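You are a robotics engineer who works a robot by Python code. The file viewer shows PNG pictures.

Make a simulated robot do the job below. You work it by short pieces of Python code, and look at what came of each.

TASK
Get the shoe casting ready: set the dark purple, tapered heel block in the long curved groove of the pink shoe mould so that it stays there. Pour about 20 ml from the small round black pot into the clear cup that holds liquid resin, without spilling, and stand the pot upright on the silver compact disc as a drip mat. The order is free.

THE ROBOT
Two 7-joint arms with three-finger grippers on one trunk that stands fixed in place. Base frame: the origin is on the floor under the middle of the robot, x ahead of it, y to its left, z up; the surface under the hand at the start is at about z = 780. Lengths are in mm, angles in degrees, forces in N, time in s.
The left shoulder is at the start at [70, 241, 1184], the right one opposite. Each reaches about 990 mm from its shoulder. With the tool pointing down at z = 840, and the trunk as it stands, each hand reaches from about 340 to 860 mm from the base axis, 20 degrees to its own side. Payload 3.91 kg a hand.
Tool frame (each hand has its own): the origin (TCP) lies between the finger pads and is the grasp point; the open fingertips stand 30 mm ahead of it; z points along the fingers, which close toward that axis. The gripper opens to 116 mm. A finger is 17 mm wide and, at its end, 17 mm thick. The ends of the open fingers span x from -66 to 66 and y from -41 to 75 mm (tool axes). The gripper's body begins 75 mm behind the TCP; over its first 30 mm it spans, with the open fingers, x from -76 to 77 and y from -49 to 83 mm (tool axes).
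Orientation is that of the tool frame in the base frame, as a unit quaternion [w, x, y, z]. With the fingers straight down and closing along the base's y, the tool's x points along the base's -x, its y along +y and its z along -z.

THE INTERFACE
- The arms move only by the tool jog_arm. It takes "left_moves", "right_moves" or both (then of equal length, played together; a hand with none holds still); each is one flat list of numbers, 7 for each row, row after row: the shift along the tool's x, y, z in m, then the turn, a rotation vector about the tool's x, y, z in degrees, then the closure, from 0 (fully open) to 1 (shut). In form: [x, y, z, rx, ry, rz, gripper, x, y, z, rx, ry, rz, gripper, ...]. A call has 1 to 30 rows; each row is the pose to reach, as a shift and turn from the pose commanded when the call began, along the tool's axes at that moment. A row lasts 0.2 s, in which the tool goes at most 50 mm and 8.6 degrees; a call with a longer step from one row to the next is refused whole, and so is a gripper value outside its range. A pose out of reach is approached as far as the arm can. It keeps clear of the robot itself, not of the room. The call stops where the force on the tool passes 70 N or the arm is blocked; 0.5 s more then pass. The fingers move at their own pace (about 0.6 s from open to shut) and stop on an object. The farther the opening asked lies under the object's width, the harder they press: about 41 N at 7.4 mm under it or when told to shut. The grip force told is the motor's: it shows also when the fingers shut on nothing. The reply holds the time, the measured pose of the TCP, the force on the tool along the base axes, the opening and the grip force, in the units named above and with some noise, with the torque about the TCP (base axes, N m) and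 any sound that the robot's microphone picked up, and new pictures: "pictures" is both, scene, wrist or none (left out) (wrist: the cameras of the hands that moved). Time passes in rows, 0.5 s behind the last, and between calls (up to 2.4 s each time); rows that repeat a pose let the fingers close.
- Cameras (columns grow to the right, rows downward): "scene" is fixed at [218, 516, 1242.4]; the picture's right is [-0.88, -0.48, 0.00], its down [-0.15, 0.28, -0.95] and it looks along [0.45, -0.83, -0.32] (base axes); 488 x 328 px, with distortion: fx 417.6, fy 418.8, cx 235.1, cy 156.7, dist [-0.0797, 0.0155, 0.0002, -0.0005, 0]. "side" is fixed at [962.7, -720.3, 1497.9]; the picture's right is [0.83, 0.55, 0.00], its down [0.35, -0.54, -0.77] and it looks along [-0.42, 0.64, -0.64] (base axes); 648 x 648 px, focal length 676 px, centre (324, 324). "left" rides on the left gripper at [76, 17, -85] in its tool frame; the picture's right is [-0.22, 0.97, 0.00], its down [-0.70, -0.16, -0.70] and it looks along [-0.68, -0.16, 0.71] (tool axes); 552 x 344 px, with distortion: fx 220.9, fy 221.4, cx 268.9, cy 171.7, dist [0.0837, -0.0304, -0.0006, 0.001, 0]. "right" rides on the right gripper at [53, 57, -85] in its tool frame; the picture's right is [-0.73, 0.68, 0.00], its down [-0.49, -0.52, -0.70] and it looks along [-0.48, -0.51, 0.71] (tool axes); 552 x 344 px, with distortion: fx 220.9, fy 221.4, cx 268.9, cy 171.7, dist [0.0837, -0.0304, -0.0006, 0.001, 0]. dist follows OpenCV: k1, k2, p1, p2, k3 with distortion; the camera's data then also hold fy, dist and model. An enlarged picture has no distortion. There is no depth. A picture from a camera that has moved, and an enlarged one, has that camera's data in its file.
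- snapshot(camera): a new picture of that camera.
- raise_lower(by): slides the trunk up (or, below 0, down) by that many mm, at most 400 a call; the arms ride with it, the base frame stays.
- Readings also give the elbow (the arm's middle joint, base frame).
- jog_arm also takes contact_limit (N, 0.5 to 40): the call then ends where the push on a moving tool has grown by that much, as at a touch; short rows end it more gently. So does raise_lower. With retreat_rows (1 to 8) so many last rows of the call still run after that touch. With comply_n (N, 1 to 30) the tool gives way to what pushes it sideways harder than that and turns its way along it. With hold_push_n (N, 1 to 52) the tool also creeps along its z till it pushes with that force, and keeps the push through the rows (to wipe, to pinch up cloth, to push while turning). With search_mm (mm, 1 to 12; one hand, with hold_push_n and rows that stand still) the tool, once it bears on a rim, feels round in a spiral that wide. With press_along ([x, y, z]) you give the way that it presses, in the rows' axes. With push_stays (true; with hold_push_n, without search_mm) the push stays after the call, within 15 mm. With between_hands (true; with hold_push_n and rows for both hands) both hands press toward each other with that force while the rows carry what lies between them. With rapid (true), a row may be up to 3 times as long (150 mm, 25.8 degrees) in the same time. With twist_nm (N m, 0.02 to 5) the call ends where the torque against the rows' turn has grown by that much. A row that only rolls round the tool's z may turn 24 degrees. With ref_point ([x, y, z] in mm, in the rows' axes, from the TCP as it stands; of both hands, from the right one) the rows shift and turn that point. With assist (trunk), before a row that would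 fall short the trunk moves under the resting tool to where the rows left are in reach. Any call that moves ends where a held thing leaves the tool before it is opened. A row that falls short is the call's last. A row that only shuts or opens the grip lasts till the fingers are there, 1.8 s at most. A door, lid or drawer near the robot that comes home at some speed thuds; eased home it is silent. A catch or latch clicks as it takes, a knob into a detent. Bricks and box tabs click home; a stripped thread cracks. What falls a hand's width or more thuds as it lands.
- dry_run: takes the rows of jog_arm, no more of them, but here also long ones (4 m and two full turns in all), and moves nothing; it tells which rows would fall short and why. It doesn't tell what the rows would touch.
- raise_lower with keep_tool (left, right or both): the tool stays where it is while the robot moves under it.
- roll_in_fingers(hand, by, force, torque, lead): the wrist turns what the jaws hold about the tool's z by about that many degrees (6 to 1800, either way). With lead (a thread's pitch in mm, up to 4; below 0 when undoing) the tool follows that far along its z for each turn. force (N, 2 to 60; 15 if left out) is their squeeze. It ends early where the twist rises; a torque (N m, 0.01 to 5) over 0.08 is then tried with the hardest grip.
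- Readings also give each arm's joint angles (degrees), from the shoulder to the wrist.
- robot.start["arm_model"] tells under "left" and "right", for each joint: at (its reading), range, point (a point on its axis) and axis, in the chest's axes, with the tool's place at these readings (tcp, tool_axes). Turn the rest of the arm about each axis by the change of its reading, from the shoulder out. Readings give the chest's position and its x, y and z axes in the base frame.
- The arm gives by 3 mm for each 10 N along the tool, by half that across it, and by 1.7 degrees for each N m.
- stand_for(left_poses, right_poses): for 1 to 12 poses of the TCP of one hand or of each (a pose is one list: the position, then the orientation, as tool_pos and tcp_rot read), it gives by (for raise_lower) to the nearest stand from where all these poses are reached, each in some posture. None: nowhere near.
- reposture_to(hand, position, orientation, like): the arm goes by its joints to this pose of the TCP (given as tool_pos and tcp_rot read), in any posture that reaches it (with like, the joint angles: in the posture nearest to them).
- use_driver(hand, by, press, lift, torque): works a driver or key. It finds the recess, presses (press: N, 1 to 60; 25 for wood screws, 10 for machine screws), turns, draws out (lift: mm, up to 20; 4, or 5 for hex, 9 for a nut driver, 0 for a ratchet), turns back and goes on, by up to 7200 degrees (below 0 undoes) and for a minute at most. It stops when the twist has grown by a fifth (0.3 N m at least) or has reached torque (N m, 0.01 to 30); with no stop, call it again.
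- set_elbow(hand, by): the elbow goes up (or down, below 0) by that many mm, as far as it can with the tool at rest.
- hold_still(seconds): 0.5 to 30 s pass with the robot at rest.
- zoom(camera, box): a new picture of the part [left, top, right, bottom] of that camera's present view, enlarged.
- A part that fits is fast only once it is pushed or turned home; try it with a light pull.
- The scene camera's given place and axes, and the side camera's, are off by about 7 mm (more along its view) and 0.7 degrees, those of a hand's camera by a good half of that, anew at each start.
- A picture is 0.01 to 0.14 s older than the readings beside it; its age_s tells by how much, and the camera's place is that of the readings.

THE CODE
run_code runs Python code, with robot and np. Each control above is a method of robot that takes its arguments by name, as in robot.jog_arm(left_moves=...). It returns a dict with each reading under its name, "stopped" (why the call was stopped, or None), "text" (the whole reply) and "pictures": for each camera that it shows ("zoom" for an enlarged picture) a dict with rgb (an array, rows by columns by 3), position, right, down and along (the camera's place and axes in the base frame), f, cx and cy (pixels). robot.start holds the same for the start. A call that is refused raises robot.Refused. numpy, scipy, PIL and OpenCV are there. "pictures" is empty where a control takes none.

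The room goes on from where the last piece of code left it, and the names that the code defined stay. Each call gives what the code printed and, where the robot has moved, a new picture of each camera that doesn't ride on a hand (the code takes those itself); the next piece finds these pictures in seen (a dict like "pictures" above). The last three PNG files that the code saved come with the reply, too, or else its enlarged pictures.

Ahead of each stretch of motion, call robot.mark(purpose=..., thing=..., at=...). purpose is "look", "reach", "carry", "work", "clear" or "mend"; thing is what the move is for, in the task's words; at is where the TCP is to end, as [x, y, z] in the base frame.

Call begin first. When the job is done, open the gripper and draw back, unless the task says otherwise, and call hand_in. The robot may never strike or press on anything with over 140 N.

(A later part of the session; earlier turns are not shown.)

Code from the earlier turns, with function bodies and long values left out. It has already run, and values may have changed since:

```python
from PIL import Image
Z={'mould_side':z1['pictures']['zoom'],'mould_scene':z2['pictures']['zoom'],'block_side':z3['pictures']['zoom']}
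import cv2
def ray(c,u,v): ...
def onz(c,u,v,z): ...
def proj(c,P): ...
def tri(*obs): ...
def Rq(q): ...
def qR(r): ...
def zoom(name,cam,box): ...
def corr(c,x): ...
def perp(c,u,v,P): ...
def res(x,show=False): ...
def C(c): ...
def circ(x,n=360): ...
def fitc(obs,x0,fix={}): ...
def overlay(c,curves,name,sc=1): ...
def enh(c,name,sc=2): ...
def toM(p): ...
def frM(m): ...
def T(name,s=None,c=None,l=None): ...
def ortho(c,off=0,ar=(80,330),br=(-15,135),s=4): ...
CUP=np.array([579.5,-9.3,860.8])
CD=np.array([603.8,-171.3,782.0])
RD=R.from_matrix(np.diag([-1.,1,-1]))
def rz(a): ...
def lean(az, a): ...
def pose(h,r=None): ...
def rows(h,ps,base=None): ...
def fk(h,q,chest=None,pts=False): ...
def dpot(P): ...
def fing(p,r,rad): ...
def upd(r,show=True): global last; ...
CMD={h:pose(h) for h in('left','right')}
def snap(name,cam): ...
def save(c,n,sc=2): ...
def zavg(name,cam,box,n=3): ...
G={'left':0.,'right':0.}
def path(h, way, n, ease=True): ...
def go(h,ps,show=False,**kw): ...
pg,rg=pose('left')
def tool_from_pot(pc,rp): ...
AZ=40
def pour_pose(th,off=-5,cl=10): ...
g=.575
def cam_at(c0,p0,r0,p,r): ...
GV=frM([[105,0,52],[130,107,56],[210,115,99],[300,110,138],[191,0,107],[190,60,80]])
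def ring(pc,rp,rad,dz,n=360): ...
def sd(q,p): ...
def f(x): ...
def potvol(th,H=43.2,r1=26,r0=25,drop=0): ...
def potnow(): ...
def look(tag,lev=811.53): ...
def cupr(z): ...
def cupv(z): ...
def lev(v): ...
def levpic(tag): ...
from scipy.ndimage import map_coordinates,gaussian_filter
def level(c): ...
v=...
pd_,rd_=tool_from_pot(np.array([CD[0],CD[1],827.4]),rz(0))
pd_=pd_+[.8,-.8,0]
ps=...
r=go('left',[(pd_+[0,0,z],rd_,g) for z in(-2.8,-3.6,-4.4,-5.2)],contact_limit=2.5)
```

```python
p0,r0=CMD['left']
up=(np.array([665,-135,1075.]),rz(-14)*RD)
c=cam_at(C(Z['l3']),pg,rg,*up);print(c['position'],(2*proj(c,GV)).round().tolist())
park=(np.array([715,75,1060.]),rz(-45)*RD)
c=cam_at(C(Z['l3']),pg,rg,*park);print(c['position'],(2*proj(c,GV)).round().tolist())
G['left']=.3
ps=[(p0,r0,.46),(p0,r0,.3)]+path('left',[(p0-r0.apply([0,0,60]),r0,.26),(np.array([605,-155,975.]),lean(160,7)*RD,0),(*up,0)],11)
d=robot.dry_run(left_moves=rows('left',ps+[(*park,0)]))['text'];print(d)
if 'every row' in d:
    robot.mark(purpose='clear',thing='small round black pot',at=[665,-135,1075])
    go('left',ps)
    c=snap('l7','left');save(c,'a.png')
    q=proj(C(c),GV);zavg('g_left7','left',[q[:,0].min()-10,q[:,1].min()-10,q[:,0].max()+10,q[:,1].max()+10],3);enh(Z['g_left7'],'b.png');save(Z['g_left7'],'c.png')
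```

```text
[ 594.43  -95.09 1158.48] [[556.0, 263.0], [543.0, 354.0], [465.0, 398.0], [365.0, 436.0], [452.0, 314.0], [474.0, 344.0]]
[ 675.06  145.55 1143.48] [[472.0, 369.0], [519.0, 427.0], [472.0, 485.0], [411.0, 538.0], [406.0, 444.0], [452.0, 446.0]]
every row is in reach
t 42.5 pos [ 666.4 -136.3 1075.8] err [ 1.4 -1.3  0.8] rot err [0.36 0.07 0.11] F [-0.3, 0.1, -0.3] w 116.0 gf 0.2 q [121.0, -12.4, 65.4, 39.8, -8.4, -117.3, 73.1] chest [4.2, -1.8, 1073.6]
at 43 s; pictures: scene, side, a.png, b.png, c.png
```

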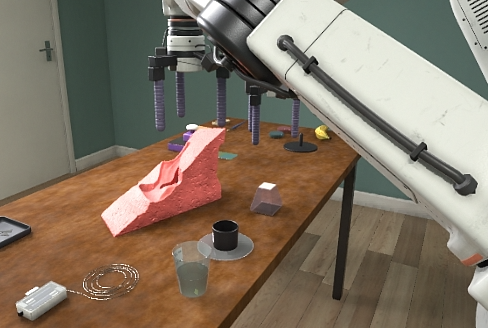

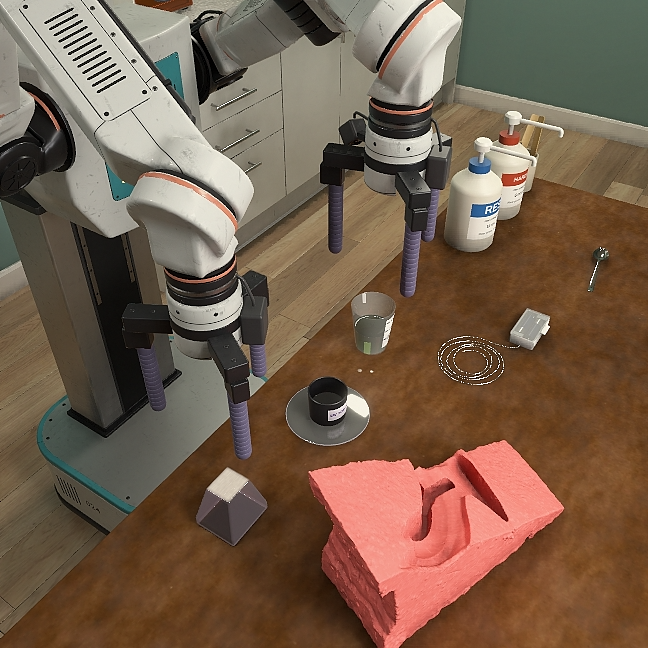

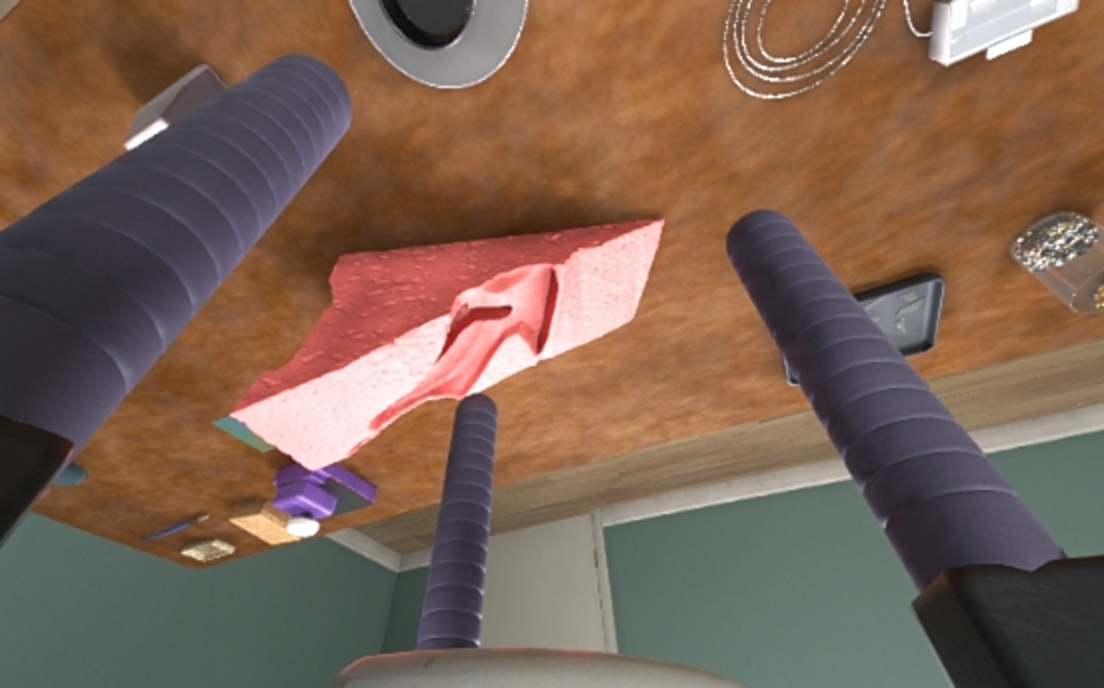

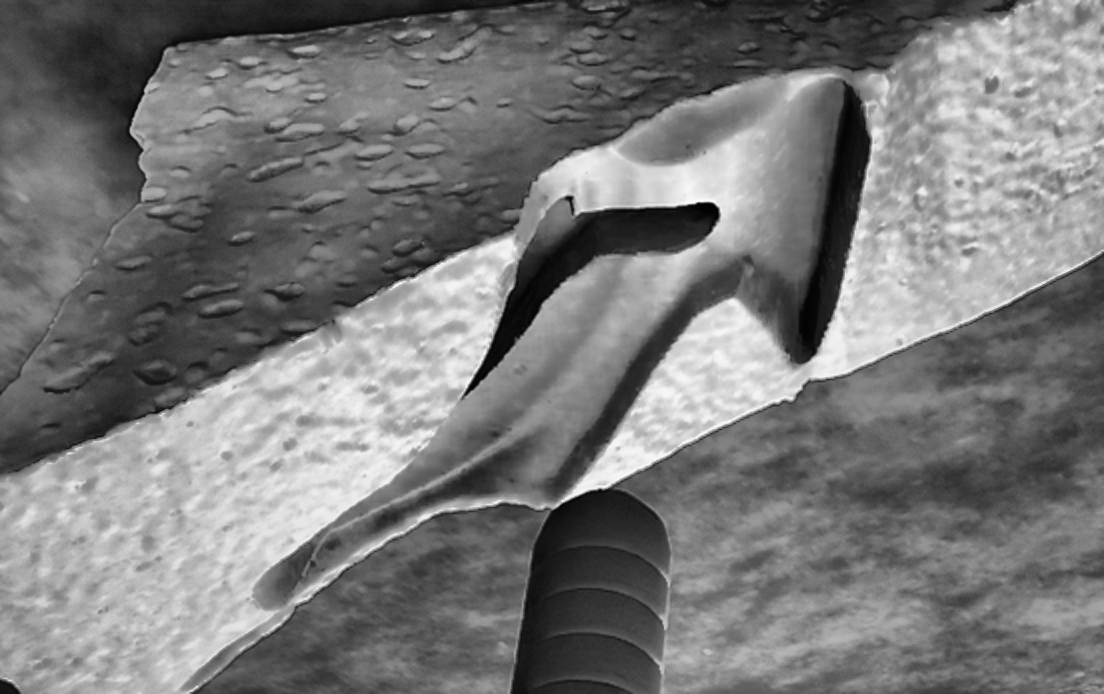

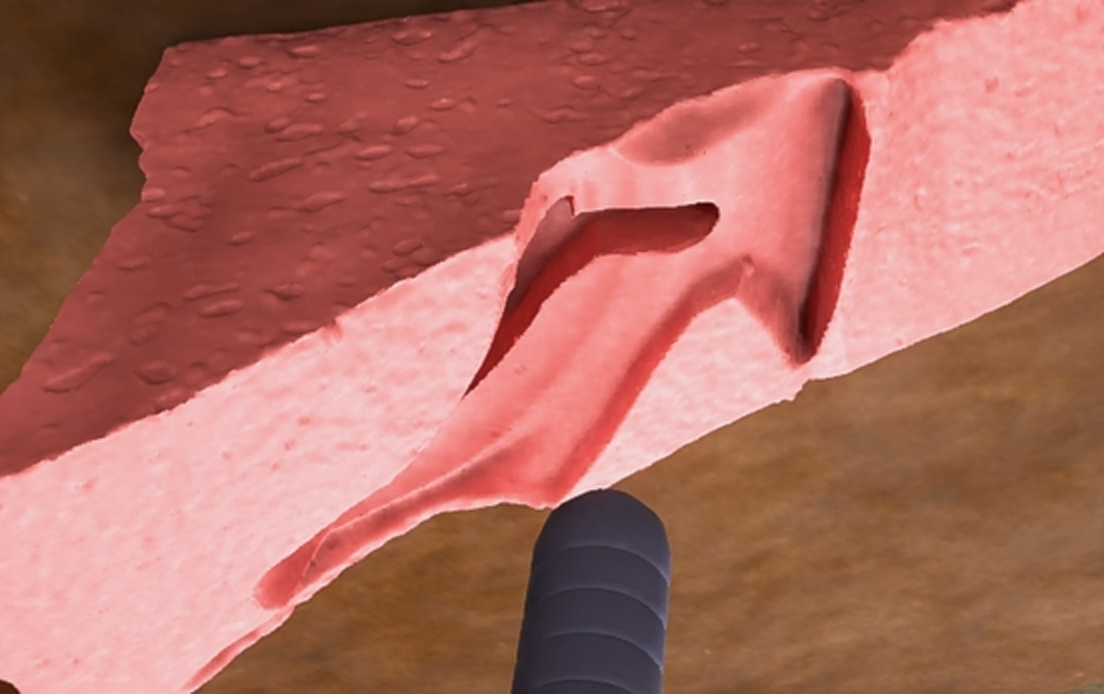

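```python
zavg('g7a','left',[195,127,291,187],4);zavg('g7b','left',[170,160,266,220],4)
park=(np.array([800,55,1065.]),lean(150,28)*rz(-52)*RD)
c=cam_at(C(Z['l3']),pg,rg,*park);print(c['position'],(2*proj(c,GV)).round().tolist())
for yaw in(-52,-65,-75):
  for az in (150,130):
    pk=(np.array([800,50,1065.]),lean(az,26)*rz(yaw)*RD)
    c=cam_at(C(Z['l3']),pg,rg,*pk);print(yaw,az,c['position'],(2*proj(c,GV)).round().tolist(),robot.dry_run(left_moves=rows('left',path('left',[(*pk,0)],14)))['text'])
```

```text
[ 741.54  145.72 1108.51] [[330.0, 220.0], [423.0, 270.0], [395.0, 340.0], [355.0, 402.0], [293.0, 324.0], [355.0, 309.0]]
-52 150 [ 742.9   139.94 1111.83] [[340.0, 224.0], [431.0, 276.0], [402.0, 346.0], [360.0, 408.0], [300.0, 328.0], [362.0, 314.0]] every row is in reach
-52 130 [ 750.47  146.93 1106.14] [[382.0, 185.0], [466.0, 245.0], [432.0, 310.0], [388.0, 364.0], [336.0, 282.0], [396.0, 275.0]] every row is in reach
-65 150 [ 759.43  145.64 1117.42] [[386.0, 258.0], [477.0, 291.0], [463.0, 362.0], [436.0, 426.0], [368.0, 360.0], [421.0, 338.0]] every row is in reach
-65 130 [ 767.62  152.57 1109.41] [[417.0, 214.0], [506.0, 254.0], [485.0, 324.0], [454.0, 381.0], [393.0, 313.0], [446.0, 296.0]] every row is in reach
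-75 150 [ 772.5   147.35 1122.53] [[421.0, 278.0], [513.0, 297.0], [508.0, 368.0], [492.0, 433.0], [418.0, 376.0], [466.0, 349.0]] every row is in reach
-75 130 [ 781.18  154.32 1113.  ] [[444.0, 230.0], [536.0, 256.0], [525.0, 327.0], [504.0, 387.0], [435.0, 328.0], [484.0, 305.0]] every row is in reach
at 43 s; pictures: scene, side, 117_zoom.png, 118_zoom.png, 119_zoom.png
```

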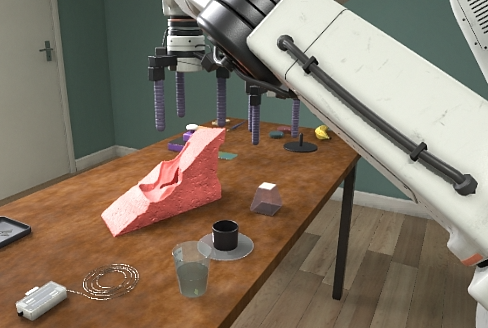

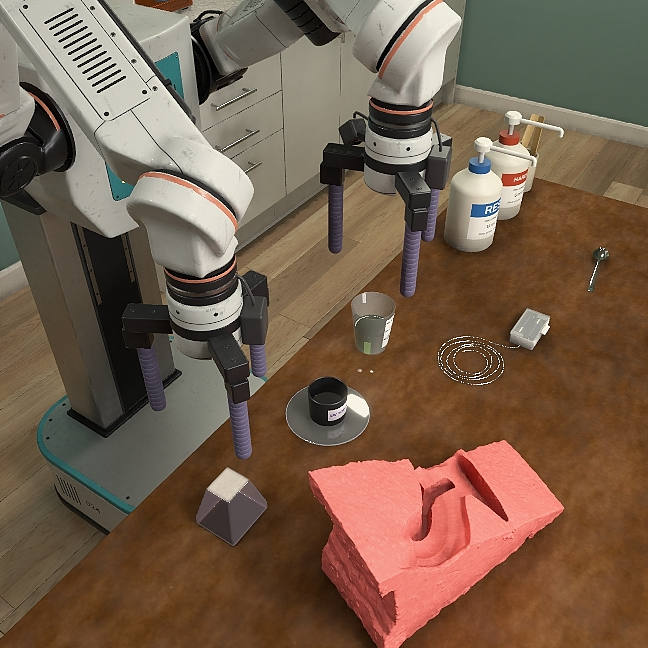

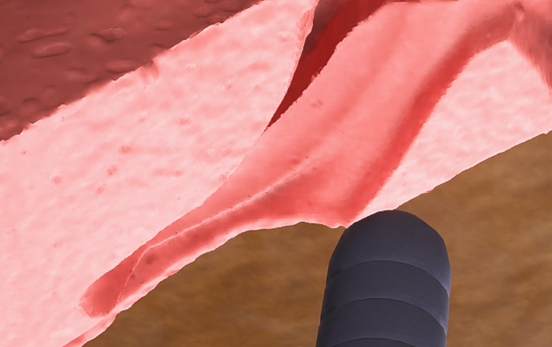

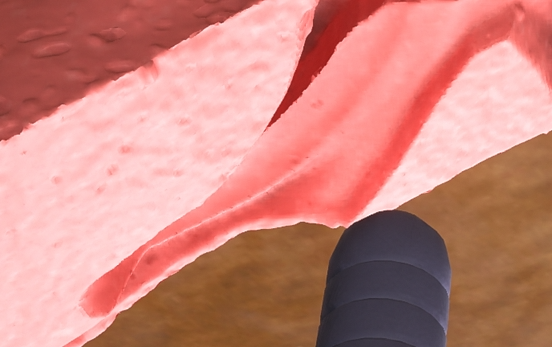

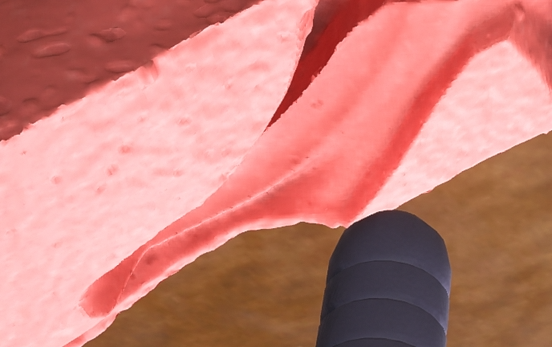

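```python
pk=(np.array([815,45,1065.]),lean(135,26)*rz(-72)*RD)
ps=path('left',[(*pk,0)],13)
d=robot.dry_run(left_moves=rows('left',ps))['text'];print(d)
if 'every row' not in d:
    pk=(np.array([800,50,1065.]),lean(130,26)*rz(-70)*RD);ps=path('left',[(*pk,0)],13)
robot.mark(purpose='clear',thing='small round black pot',at=[float(x) for x in pk[0]])
go('left',ps)
c=snap('l8','left')
q=proj(C(c),GV);zavg('g_left8','left',[q[:,0].min()-6,q[:,1].min()-8,q[:,0].max()+6,q[:,1].max()+5],4);enh(Z['g_left8'],'b.png',3);save(Z['g_left8'],'c.png')
```

```text
every row is in reach
t 45.6 pos [ 814.2   46.1 1065.2] err [-0.8  1.1  0.2] rot err [-0.03  0.06  0.36] F [0.3, -0.3, 0.0] w 116.0 gf 0.0 q [110.8, 16.9, 80.7, 53.5, -42.9, -87.3, -10.1] chest [5.4, -0.3, 1073.2]
at 46 s; pictures: scene, side, b.png, c.png
```

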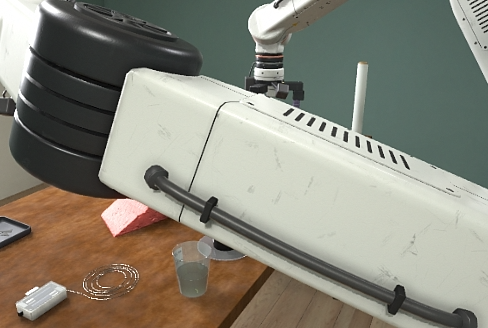

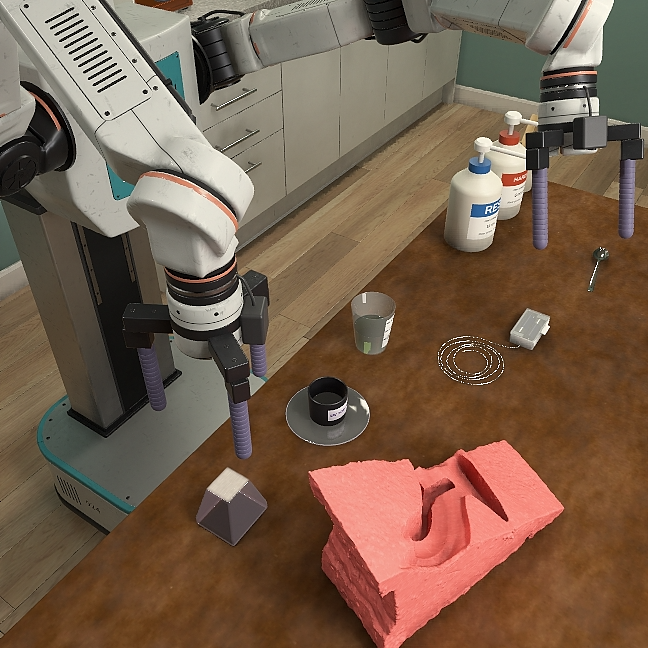

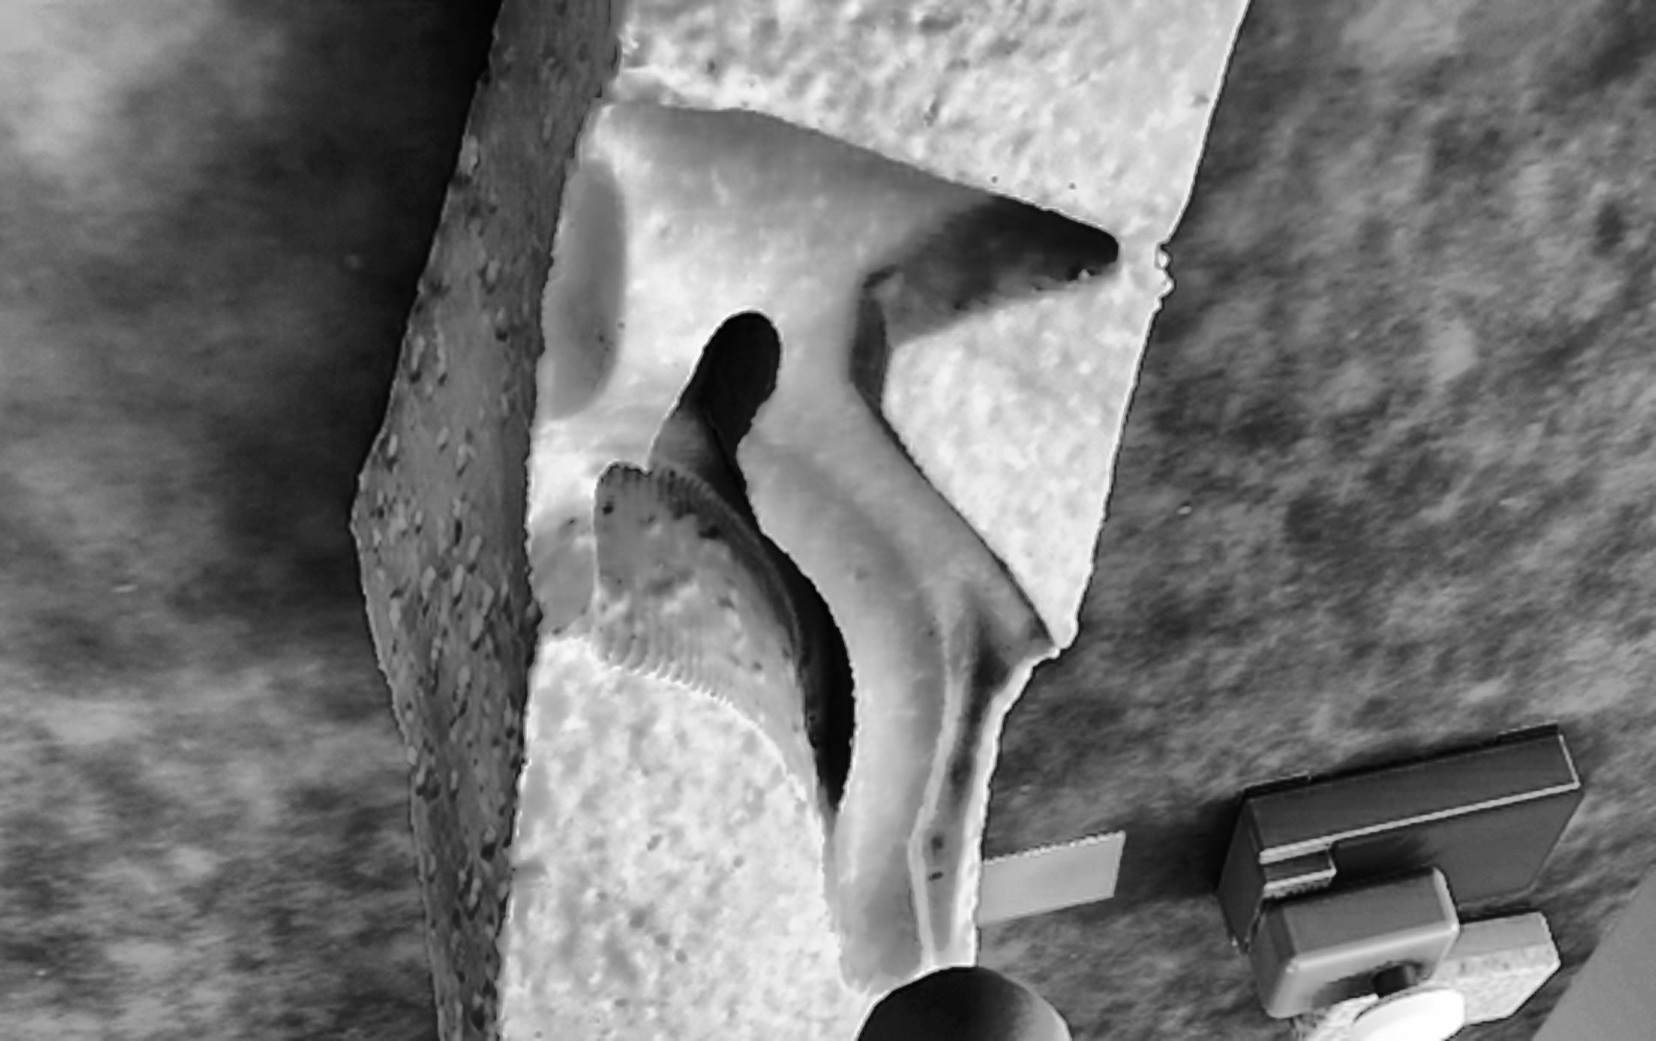

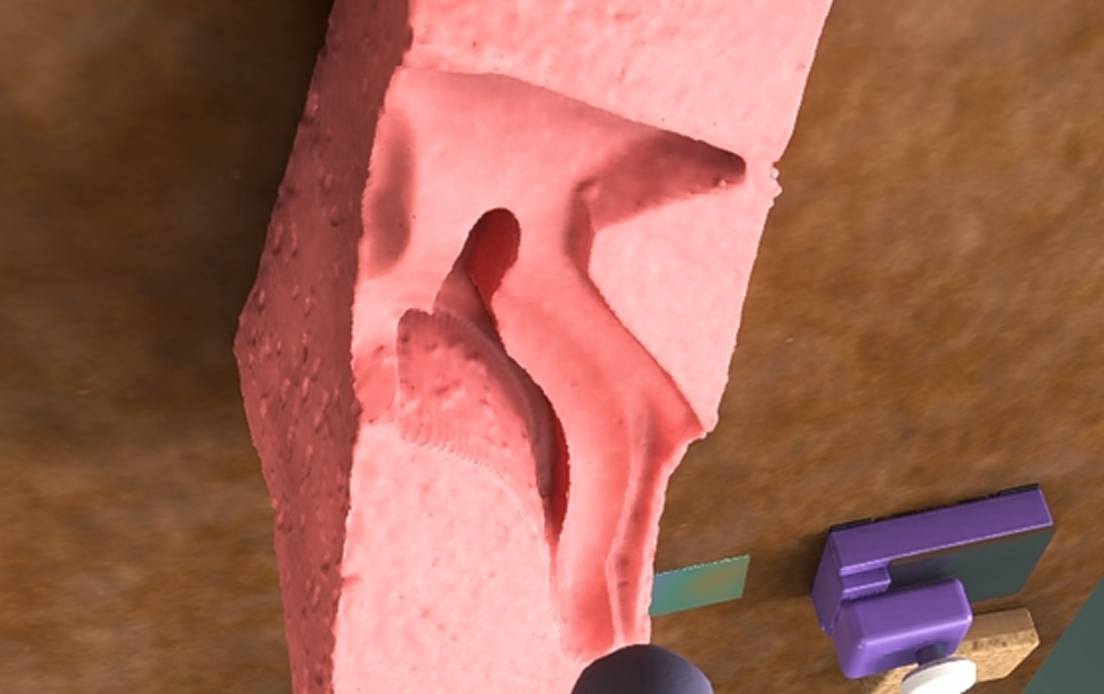

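```python
VW={k:C(Z[k]) for k in['mould_side2','g_scene','g_left','g_left1','g_left4','g_left7','g_left8']}
SC=dict(mould_side2=2,g_scene=3,g_left=2,g_left4=2,g_left7=2,g_left8=3)
FPt={'dimple':dict(g_scene=(478,737),g_left=(662,355),g_left4=(838,343),g_left7=(747,262),g_left8=(878,280)),
'dots':dict(g_scene=(696,752),g_left4=(685,228),g_left7=(702,151),g_left8=(621,325),g_left=(642,193)),
'spot':dict(mould_side2=(515,855),g_left7=(520,370),g_left8=(860,575)),
'pit':dict(g_left=(1028,183),g_left7=(992,84),g_scene=(40,937),mould_side2=(1005,208)),
'slit':dict(mould_side2=(1180,783),g_scene=(262,686),g_left=(780,505),g_left4=(952,458),g_left7=(803,363),g_left8=(1118,246)),
'apex':dict(mould_side2=(825,521),g_scene=(487,652),g_left=(622,398),g_left4=(797,397),g_left7=(736,298),g_left8=(892,345)),
'fork':dict(mould_side2=(378,470),g_scene=(818,645),g_left4=(479,248),g_left7=(574,214),g_left8=(648,470)),
'neartop':dict(mould_side2=(220,184),g_scene=(915,483),g_left4=(240,324),g_left7=(510,233),g_left8=(540,640))}
SH={k:np.zeros(2) for k in VW}
for it in range(8):
    E={k:[] for k in SC}
    for n,o in FPt.items():
        p,e=tri(*[(VW[k],(u+.5)/SC[k]-.5,(v+.5)/SC[k]-.5) for k,(u,v) in o.items()])
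        if it==7: print(n,toM(p),e)
        for k,uv in o.items(): E[k].append((np.array(uv)+.5)/SC[k]-.5-proj(VW[k],p)[0])
    for k in SC:
        if k in('mould_side2','g_scene'): continue
        d=np.mean(E[k],0);VW[k]['cx']+=d[0];VW[k]['cy']+=d[1];SH[k]+=d
print(SH)
aa,bb=np.meshgrid(np.arange(80,310,1.),np.arange(-4,124,1.));offs=np.arange(-42,12,.75)
base=0.53*aa-0.20*bb+7
def feat(c):
    im=c['rgb'].astype(float);m=(im[...,0]>1.15*im[...,2])&(im[...,2]>.8*im[...,1])&(im[...,0]>90)
    return gaussian_filter(np.log(im[...,1]+20),.8).astype(np.float32),m.astype(np.float32)
FE={k:feat(c) for k,c in VW.items()}
pairs=[('g_left','g_left7'),('g_left4','g_left7'),('g_left','g_left8'),('g_left7','g_left8'),('g_left4','g_left8'),('g_scene','g_left7'),('g_scene','g_left8'),('mould_side2','g_left7'),('mould_side2','g_left8'),('mould_side2','g_scene'),('mould_side2','g_left4'),('g_scene','g_left')]
cost=[]
bl=lambda x,s=2.5:cv2.GaussianBlur(x,(0,0),s)
for o in offs:
    P=frM(np.stack([aa,bb,base+o],-1)).reshape(-1,3);W={}
    for k,c in VW.items():
        q=proj(c,P).reshape(*aa.shape,2).astype(np.float32);I=cv2.remap(FE[k][0],q[...,0],q[...,1],cv2.INTER_LINEAR).astype(float);M=cv2.remap(FE[k][1],q[...,0],q[...,1],cv2.INTER_LINEAR)
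        mu=bl(I);W[k]=(I,mu,np.maximum(bl(I*I)-mu*mu,0),bl(M)>.85)
    s=0;n=0
    for a,b in pairs:
        A,B=W[a],W[b];cv=bl(A[0]*B[0])-A[1]*B[1];ncc=cv/np.sqrt((A[2]+1e-5)*(B[2]+1e-5));m=A[3]&B[3]
        s=s+m*np.clip(ncc,0,1)**2*np.exp(-((A[1]-B[1])/.35)**2);n=n+m
    cost.append(1-s/(n+2))
cost=np.stack(cost,-1)
def sgm(Cv,p1=.03,p2=.5):
    K=Cv.shape[-1];pen=np.minimum(p1*np.abs(np.arange(K)[:,None]-np.arange(K)),p2);tot=np.zeros_like(Cv)
    for ax in(0,1):
        for rev in(1,-1):
          for sh in (0,1,-1) if ax==0 else (0,):
            X=np.moveaxis(Cv,ax,0)[::rev];L=np.zeros_like(X);L[0]=X[0]
            for i in range(1,len(X)):
                pr=np.roll(L[i-1],sh,0);m=(pr[:,None,:]+pen).min(-1);L[i]=X[i]+m-m.min(-1,keepdims=True)
            tot+=np.moveaxis(L[::rev],0,ax)
    return tot
D=offs[sgm(cost).argmin(-1)];D=cv2.medianBlur(D.astype(np.float32),5);H=base+D
def showmap(X,lo,hi,name,s=5):
    im=cv2.applyColorMap(np.clip((cv2.resize(X.astype(np.float32),None,fx=s,fy=s)-lo)/(hi-lo)*255,0,255).astype(np.uint8),cv2.COLORMAP_TURBO)[...,::-1].copy()
    for a in range(90,310,10):
        cv2.putText(im,str(a),((a-80)*s-10,10),0,.38,(255,255,255))
        for b in range(0,124,10): cv2.putText(im,'%d'%H[b+4,a-80],((a-80)*s-8,(b+4)*s+6),0,.42,(0,0,0))
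    Image.fromarray(im).save(name);return im
showmap(D,-35,10,'a.png')
P=frM(np.stack([aa,bb,H],-1)).reshape(-1,3);ims=[]
for k in['mould_side2','g_left8','g_left7','g_scene']:
    q=cv2.resize(proj(VW[k],P).reshape(*aa.shape,2).astype(np.float32),None,fx=3,fy=3);ims.append(cv2.remap(VW[k]['rgb'],q[...,0],q[...,1],cv2.INTER_LINEAR))
Image.fromarray(np.vstack([np.hstack(ims[:2]),np.hstack(ims[2:])])).save('b.png')
```

```text
dimple [144.47  63.22  59.3 ] [2.0, 3.9, 1.3, 1.6, 0.7]
dots [147.12  13.34  68.3 ] [5.9, 4.9, 1.0, 1.5, 12.4]
spot [213.92  77.2   81.9 ] [0.9, 0.8, 0.3]
pit [64.56 29.01 44.8 ] [7.6, 7.8, 21.2, 8.4]
slit [131.9  108.71  58.3 ] [1.4, 2.4, 4.3, 2.0, 1.5, 1.2]
apex [147.28  63.66  73.  ] [1.2, 1.6, 3.8, 1.8, 1.8, 1.1]
fork [186.01  26.06  74.1 ] [0.4, 1.2, 0.5, 0.7, 0.7]
neartop [191.91   1.96 107.9 ] [1.3, 1.4, 0.8, 1.2, 0.5]
{'mould_side2': array([0., 0.]), 'g_scene': array([0., 0.]), 'g_left': array([10.25, -9.47]), 'g_left1': array([0., 0.]), 'g_left4': array([-1.08, -5.27]), 'g_left7': array([-4.56, -5.75]), 'g_left8': array([-2.98, -2.56])}
at 46 s; pictures: a.png, b.png
```

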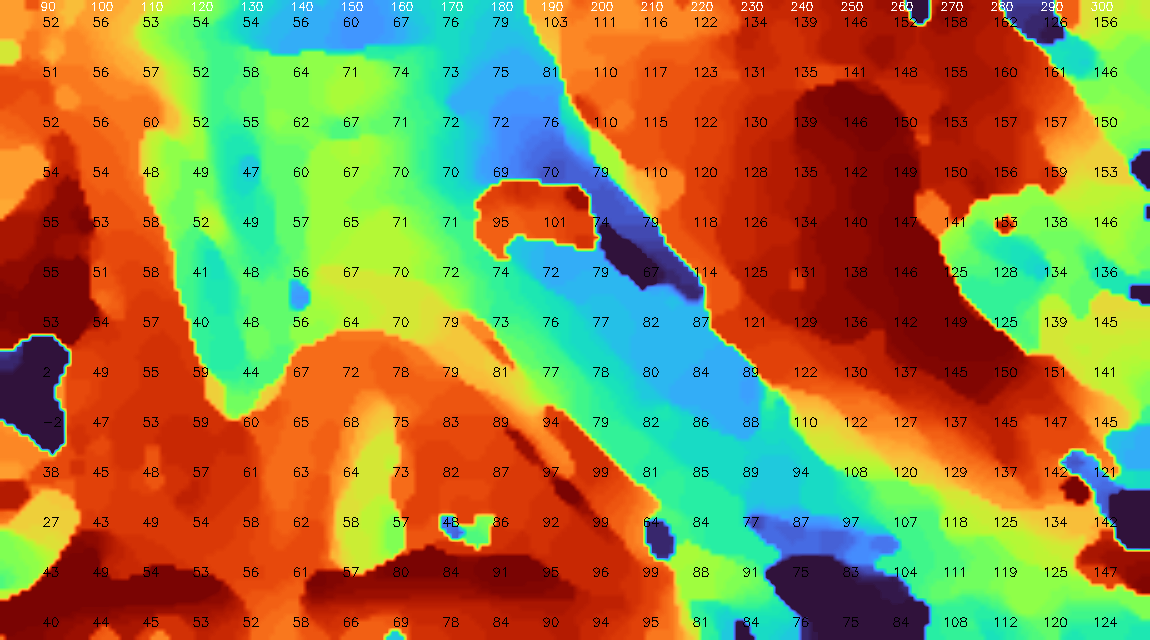

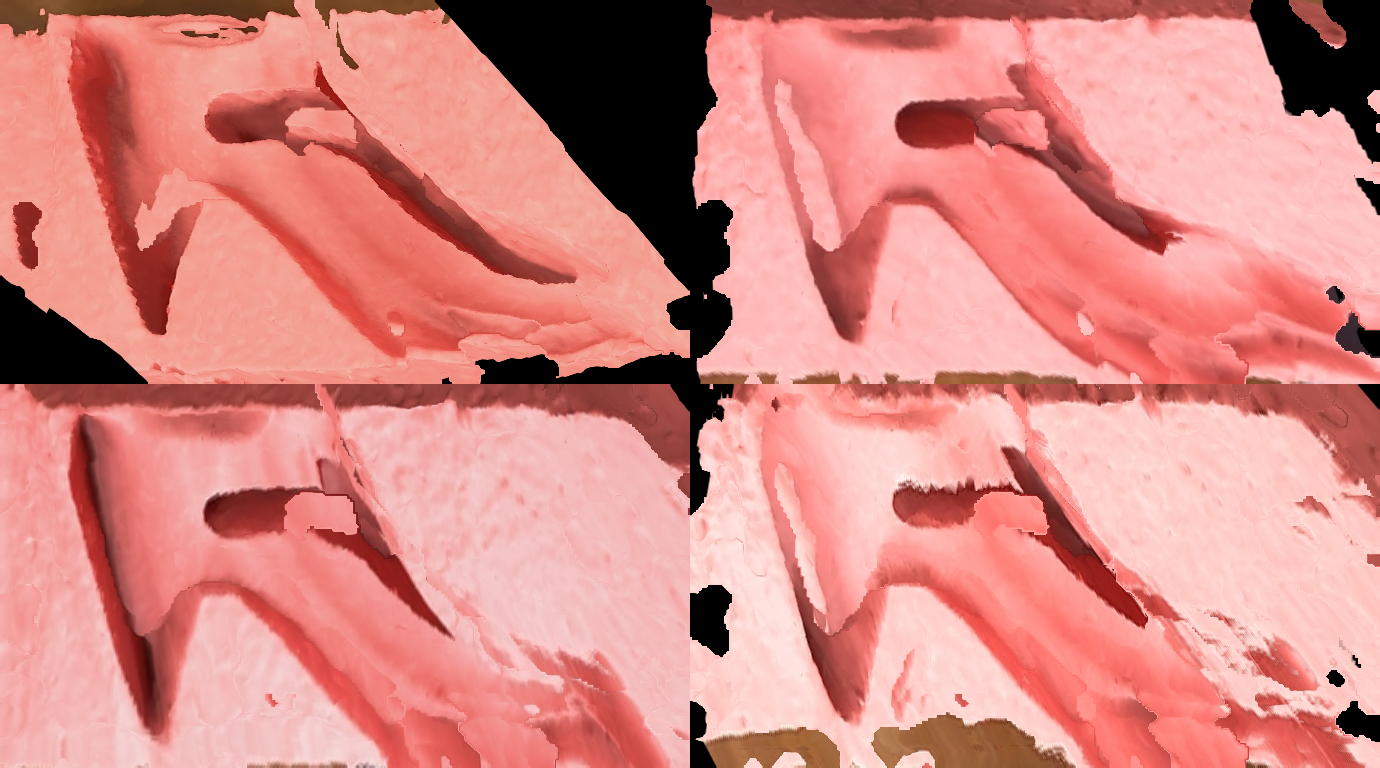

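```python
VW={k:C(Z[k]) for k in['mould_side2','g_scene','g_left','g_left1','g_left4','g_left7','g_left8','g7a']}
FPt.pop('pit');FPt['dots'].pop('g_left');FPt['dots'].pop('g_scene')
SH={k:np.zeros(2) for k in VW}
for it in range(10):
    E={k:[] for k in SC}
    for n,o in FPt.items():
        p,e=tri(*[(VW[k],(u+.5)/SC[k]-.5,(v+.5)/SC[k]-.5) for k,(u,v) in o.items()])
        if it==9: print(n,toM(p),e)
        for k,uv in o.items(): E[k].append((np.array(uv)+.5)/SC[k]-.5-proj(VW[k],p)[0])
    for k in SC:
        if k in('mould_side2','g_scene'): continue
        d=np.median(E[k],0);VW[k]['cx']+=d[0];VW[k]['cy']+=d[1];SH[k]+=d
d=SH['g_left7']*VW['g7a']['f']/VW['g_left7']['f'];VW['g7a']['cx']+=d[0];VW['g7a']['cy']+=d[1]
print(SH)
FE={k:feat(c) for k,c in VW.items()}
pairs+=[('g7a','g_left8'),('g7a','g_left4'),('g7a','mould_side2')]
cost=[]
for o in offs:
    P=frM(np.stack([aa,bb,base+o],-1)).reshape(-1,3);W={}
    for k,c in VW.items():
        q=proj(c,P).reshape(*aa.shape,2).astype(np.float32);I=cv2.remap(FE[k][0],q[...,0],q[...,1],cv2.INTER_LINEAR).astype(float);M=cv2.remap(FE[k][1],q[...,0],q[...,1],cv2.INTER_LINEAR)
        mu=bl(I);W[k]=(I,mu,np.maximum(bl(I*I)-mu*mu,0),bl(M)>.85)
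    s=0;n=0
    for a,b in pairs:
        A,B=W[a],W[b];cv=bl(A[0]*B[0])-A[1]*B[1];ncc=cv/np.sqrt((A[2]+1e-5)*(B[2]+1e-5));m=A[3]&B[3]
        s=s+m*np.clip(ncc,0,1)**2*np.exp(-((A[1]-B[1])/.35)**2);n=n+m
    cost.append(1-s/(n+2))
cost=np.stack(cost,-1)
D=offs[sgm(cost,.04,.7).argmin(-1)];D=cv2.medianBlur(D.astype(np.float32),5);H=base+D
showmap(D,-35,10,'a.png')
P=frM(np.stack([aa,bb,H],-1)).reshape(-1,3);ims=[]
for k in['mould_side2','g_left8','g_left7','g_scene']:
    q=cv2.resize(proj(VW[k],P).reshape(*aa.shape,2).astype(np.float32),None,fx=3,fy=3);ims.append(cv2.remap(VW[k]['rgb'],q[...,0],q[...,1],cv2.INTER_LINEAR))
Image.fromarray(np.vstack([np.hstack(ims[:2]),np.hstack(ims[2:])])).save('b.png')
```

```text
dimple [143.57  61.53  58.3 ] [0.3, 0.1, 0.3, 0.2, 0.1]
dots [149.3   11.35  69.  ] [2.7, 1.5, 1.4]
spot [213.9   76.03  80.4 ] [0.1, 0.2, 0.2]
slit [131.35 107.57  56.7 ] [0.7, 1.0, 0.1, 0.2, 1.2, 0.4]
apex [146.72  62.52  71.6 ] [0.6, 0.2, 0.3, 0.4, 0.7, 0.5]
fork [185.95  24.98  73.4 ] [0.5, 0.3, 0.1, 0.6, 0.4]
neartop [191.83   0.98 107.3 ] [0.6, 1.6, 0.5, 1.1, 0.2]
{'mould_side2': array([0., 0.]), 'g_scene': array([0., 0.]), 'g_left': array([-1.16, -1.64]), 'g_left1': array([0., 0.]), 'g_left4': array([ 0.93, -1.32]), 'g_left7': array([-3.44, -1.2 ]), 'g_left8': array([-0.7 , -0.85]), 'g7a': array([0., 0.])}
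at 46 s; pictures: a.png, b.png
```

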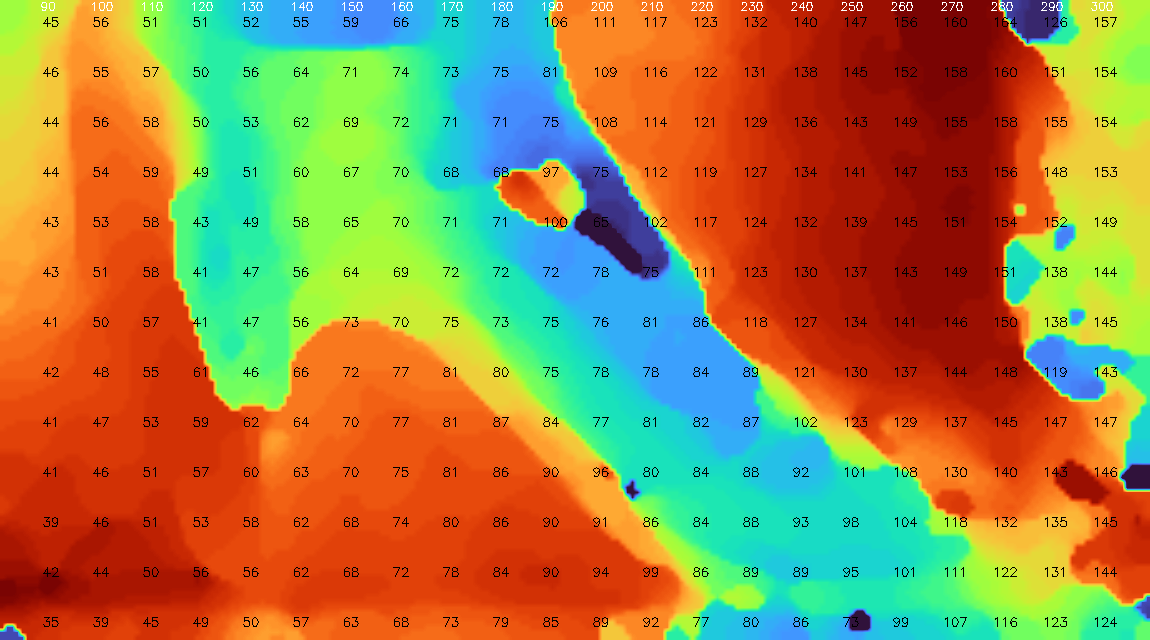

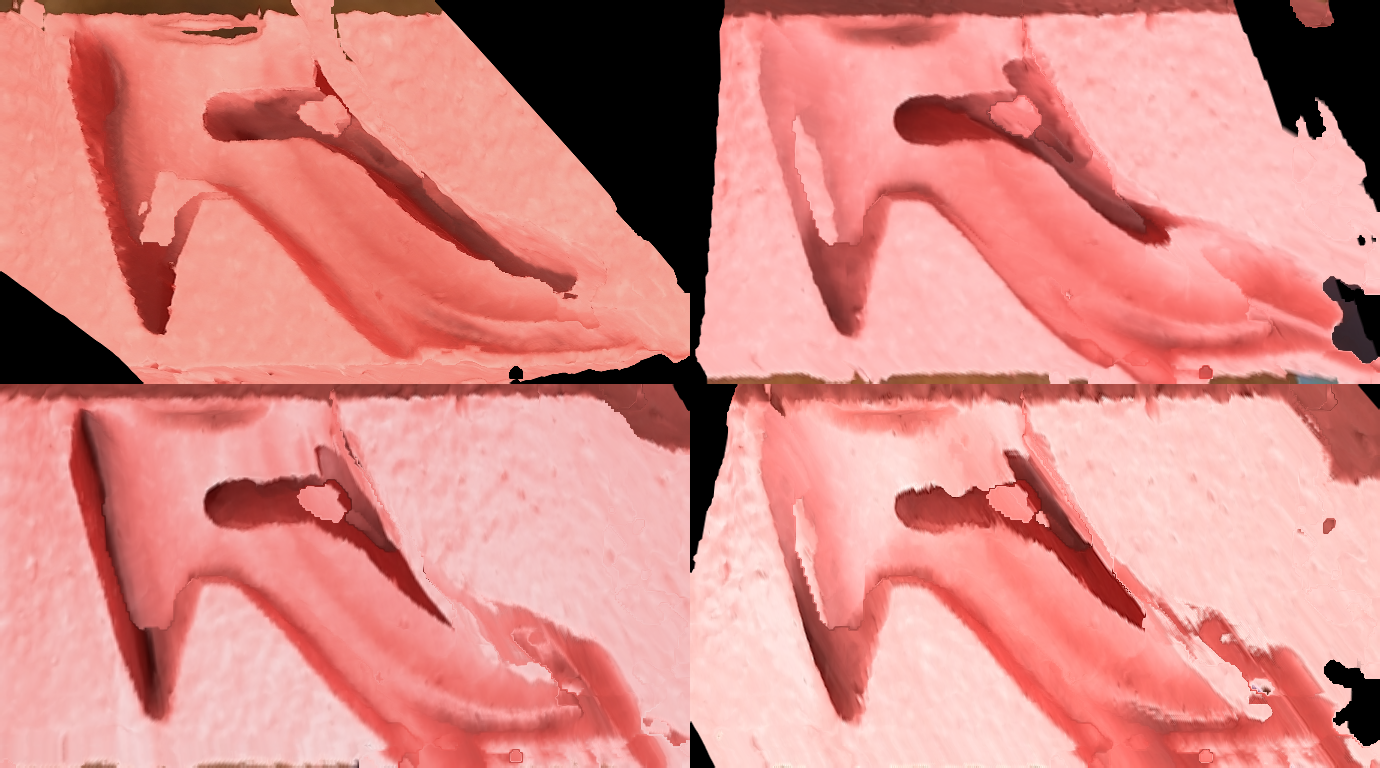

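```python
from scipy.optimize import linprog
from matplotlib.path import Path as MP
```

```text
Traceback (most recent call last):
  File "code34", line 3, in <module>
    from matplotlib.path import Path as MP
ModuleNotFoundError: No module named 'matplotlib'
at 46 s; pictures: none, as the robot has not moved
```

```python
from scipy.optimize import linprog
def mask(poly):
    m=np.zeros(aa.shape,np.uint8);cv2.fillPoly(m,[np.round(np.array(poly)-[80,-4]).astype(np.int32)],1);return m>0
def plane(m): return np.linalg.lstsq(np.c_[aa[m],bb[m],np.ones(m.sum())],H[m],rcond=None)[0]
pu=plane(mask([(198,3),(205,18),(228,52),(245,68),(255,68),(255,3)]));pl=plane(mask([(148,68),(162,68),(200,108),(140,108)]));print(pu,pl)
def onpl(k,uv,pln):
    o,d=ray(VW[k],*((np.array(uv)+.5)/SC[k]-.5));o2=toM(o);d2=toM(o+d)-o2
    t=(pln[0]*o2[0]+pln[1]*o2[1]+pln[2]-o2[2])/(d2[2]-pln[0]*d2[0]-pln[1]*d2[1]);return (o2+t*d2).round(1)
print('upper l8',[onpl('g_left8',u,pu).tolist() for u in[(545,642),(585,640),(610,668),(660,680),(720,700),(770,740),(805,800),(825,860)]])
print('upper side',[onpl('mould_side2',u,pu).tolist() for u in[(225,186),(270,255),(285,320),(325,400),(350,490),(357,580),(340,660),(240,730),(165,830)]])
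print('lower l8',[onpl('g_left8',u,pl).tolist() for u in[(892,345),(885,410),(930,475),(990,550),(1050,635)]])
print('lower side',[onpl('mould_side2',u,pl).tolist() for u in[(825,521),(770,537),(778,640),(800,750),(818,860),(820,990)]])
# slot's lower edge (floor side) matched between the side view and the left view
es=np.array([(675,457),(620,480),(550,515),(485,565),(470,610),(450,650),(452,720),(447,800),(435,870),(410,920),(370,958),(320,973),(265,962)])
e8=np.array([(765,316),(780,345),(775,390),(752,425),(737,455),(748,495),(762,530),(800,565),(828,605),(848,660),(855,715),(850,770),(838,805)])
e8d=np.array([np.interp(np.linspace(0,12,300),np.arange(13),e8[:,i]) for i in(0,1)]).T
for u in es:
    rr=[tri((VW['mould_side2'],*(u/2-.25)),(VW['g_left8'],*(v/3-.33))) for v in e8d]
    print(u,[ (toM(x[0]).round(0).tolist()) for x in rr if x[1][0]<=.1][::4])
```

```text
[  0.73  -0.21 -34.69] [ 0.56 -0.11 -4.15]
upper l8 [[194.3, 2.5, 106.5], [195.4, 10.2, 105.7], [201.0, 15.7, 108.6], [204.9, 26.1, 109.3], [210.8, 39.3, 110.9], [220.2, 51.4, 115.3], [233.2, 61.2, 122.8], [246.1, 67.9, 130.7]]
upper side [[189.7, -0.9, 103.8], [192.2, 9.7, 103.5], [199.2, 19.3, 106.6], [203.9, 30.9, 107.6], [212.3, 43.4, 111.2], [223.2, 55.2, 116.6], [235.9, 64.9, 123.9], [258.5, 71.7, 139.0], [279.5, 81.8, 152.2]]
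lower l8 [[146.8, 62.4, 71.1], [158.6, 63.6, 77.6], [171.7, 76.1, 83.5], [187.9, 93.4, 90.7], [207.6, 112.7, 99.6]]
lower side [[146.7, 61.9, 71.1], [157.5, 62.0, 77.1], [171.1, 75.2, 83.3], [183.1, 89.0, 88.5], [195.0, 102.0, 93.7], [211.0, 116.0, 101.1]]
[675 457] []
[620 480] [[163.0, 43.0, 72.0]]
[550 515] [[173.0, 42.0, 72.0], [187.0, 52.0, 95.0], [188.0, 53.0, 96.0], [200.0, 62.0, 117.0]]
[485 565] [[186.0, 44.0, 75.0], [186.0, 44.0, 76.0], [187.0, 44.0, 77.0], [188.0, 45.0, 78.0], [188.0, 45.0, 79.0], [189.0, 46.0, 80.0], [189.0, 46.0, 81.0], [190.0, 47.0, 82.0], [190.0, 47.0, 83.0], [191.0, 47.0, 84.0], [214.0, 65.0, 122.0]]
[470 610] [[188.0, 44.0, 69.0], [189.0, 45.0, 70.0], [189.0, 45.0, 71.0], [190.0, 46.0, 72.0], [191.0, 46.0, 73.0], [196.0, 50.0, 82.0]]
[450 650] [[194.0, 47.0, 69.0], [195.0, 47.0, 70.0], [195.0, 48.0, 71.0], [196.0, 48.0, 72.0], [196.0, 49.0, 73.0], [197.0, 49.0, 74.0], [198.0, 50.0, 75.0], [198.0, 50.0, 76.0], [199.0, 50.0, 77.0], [199.0, 51.0, 78.0], [200.0, 51.0, 79.0], [223.0, 69.0, 119.0]]
[452 720] [[195.0, 50.0, 60.0], [207.0, 59.0, 80.0], [224.0, 72.0, 110.0]]
[447 800] [[199.0, 55.0, 52.0], [216.0, 67.0, 83.0], [224.0, 73.0, 97.0], [225.0, 74.0, 98.0]]
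[435 870] [[204.0, 58.0, 47.0]]
[410 920] [[209.0, 60.0, 44.0]]
[370 958] [[216.0, 60.0, 42.0], [230.0, 71.0, 69.0], [230.0, 72.0, 70.0], [243.0, 81.0, 94.0]]
[320 973] [[223.0, 59.0, 44.0], [224.0, 60.0, 46.0], [225.0, 60.0, 47.0], [225.0, 60.0, 48.0], [231.0, 65.0, 60.0], [253.0, 82.0, 102.0]]
[265 962] [[260.0, 81.0, 108.0]]
at 46 s; pictures: none, as the robot has not moved
```

```python
from scipy.interpolate import RBFInterpolator
from scipy.ndimage import distance_transform_edt as edt
mu_=mask([(190,-4),(191,0),(193,10),(199,19),(204,30),(212,43),(222,54),(235,64),(258,72),(280,82),(309,110),(309,-4)])
ml_=mask([(147,62),(158,62),(171,75),(188,93),(210,115),(210,123),(133,123),(135,107),(141,80)])
mt_=mask([(80,-4),(104,-4),(106,20),(113,45),(120,75),(128,107),(133,123),(80,123)])
slot=mask([(147,35),(152,28),(186,25),(188,17),(200,25),(222,54),(258,74),(260,81),(243,81),(216,66),(197,49),(186,43),(160,43),(150,41)])
okf=(edt(~(mu_|ml_|mt_))>5)&(edt(~slot)>2)&(bb>0)&(bb<112)&(aa<260)&(D<-6)
idx=np.argwhere(okf)[::7];fl=RBFInterpolator(np.c_[aa[tuple(idx.T)],bb[tuple(idx.T)]],H[tuple(idx.T)],smoothing=100)(np.c_[aa.ravel(),bb.ravel()]).reshape(aa.shape)
HC=fl.copy();HC[slot]-=25
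HC=np.maximum(HC,pl[0]*aa+pl[1]*bb+pl[2]-2.5*edt(~ml_));HC=np.maximum(HC,pu[0]*aa+pu[1]*bb+pu[2]-12*edt(~mu_));HC[mt_]=H[mt_];HC[(bb<0)|(bb>118)]=0
H0=H;H=HC;imH=showmap(HC,40,120,'a.png')
def seat(a,b,yaw,L=65.5,Wd=58):
    c,s=np.cos(np.radians(yaw)),np.sin(np.radians(yaw));u=(aa-a)*c+(bb-b)*s;v=-(aa-a)*s+(bb-b)*c
    m=(abs(u)<L/2*.985)&(abs(v)<Wd/2*.99)
    if (m&(edt(~mu_)<2.5)).any(): return None
    from scipy.spatial import ConvexHull
    P=np.c_[aa[m]-a,bb[m]-b,HC[m]];P=P[ConvexHull(P).vertices]
    com=np.zeros(2)
    for i in range(3):
        x=linprog([com[0],com[1],1],A_ub=-np.c_[P[:,:2],np.ones(len(P))],b_ub=-P[:,2],bounds=(None,None)).x;com=-25.5*x[:2]
    Q=np.c_[aa[m]-a,bb[m]-b,HC[m]];near=Q[Q[:,:2]@x[:2]+x[2]-Q[:,2]<1.2][:,:2]
    mg=cv2.pointPolygonTest(cv2.convexHull(near.astype(np.float32)),tuple(map(float,com)),True)
    return x,np.degrees(np.arctan(np.hypot(*x[:2]))),mg,(m&ml_).sum()/m.sum()
out=[]
for yaw in range(0,180,10):
    best=[]
    for a in range(150,204,3):
        for b in range(28,84,3):
            s=seat(a,b,yaw)
            if s: best.append((s[0][2]-(0.53*a-.2*b+7),a,b,yaw,s[0][2],s[0][0],s[0][1],s[1],s[2],s[3]))
    best.sort();out+=best
    for x in best[:2]: print(np.array(x))
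```

```text
[-11.97 150.    28.     0.    68.93   0.52  -0.13  28.35  11.21   0.  ]
[-11.62 153.    28.     0.    70.87   0.67  -0.15  34.32  11.18   0.  ]
[-11.72 153.    28.    10.    70.77   0.64  -0.15  33.26  12.23   0.  ]
[ -9.74 150.    28.    10.    71.16   0.27  -0.04  15.3    8.04   0.  ]
[ -9.05 150.    28.    20.    71.85   0.32   0.02  17.82   9.21   0.  ]
[ -7.9  153.    31.    20.    73.99   0.72   0.01  35.74  12.62   0.  ]
[ -9.16 153.    28.    30.    73.33   0.53   0.04  28.17  12.74   0.  ]
[ -8.26 150.    28.    30.    72.64   0.34   0.07  19.03  10.49   0.01]
[-11.1  189.    67.    40.    82.67   0.11   0.4   22.34   9.45   0.18]
[-10.78 192.    70.    40.    83.98   0.1    0.41  22.79  12.04   0.18]
[-13.42 189.    64.    50.    80.95   0.09   0.38  21.21  11.42   0.13]
[-11.3  189.    67.    50.    82.47   0.1    0.39  22.12   8.72   0.17]
[-12.57 186.    64.    60.    80.21   0.07   0.38  21.19   8.77   0.16]
[-11.85 165.    28.    60.    77.     0.25   0.08  14.85   7.4    0.02]
[-11.69 165.    28.    70.    77.16   0.28   0.07  16.22   7.04   0.02]
[-11.59 180.    61.    70.    78.61   0.07   0.38  21.17   7.31   0.18]
[-11.39 162.    28.    80.    75.87   0.28   0.04  15.87   5.56   0.  ]
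[ -9.96 150.    28.    80.    70.94   0.6   -0.01  30.81   7.59   0.  ]
Traceback (most recent call last):
  File "code36", line 30, in <module>
    s=seat(a,b,yaw)
  File "code36", line 21, in seat
    x=linprog([com[0],com[1],1],A_ub=-np.c_[P[:,:2],np.ones(len(P))],b_ub=-P[:,2],bounds=(None,None)).x;com=-25.5*x[:2]
                                                                                                                  ~^^^^
TypeError: 'NoneType' object is not subscriptable
at 46 s; pictures: a.png
```

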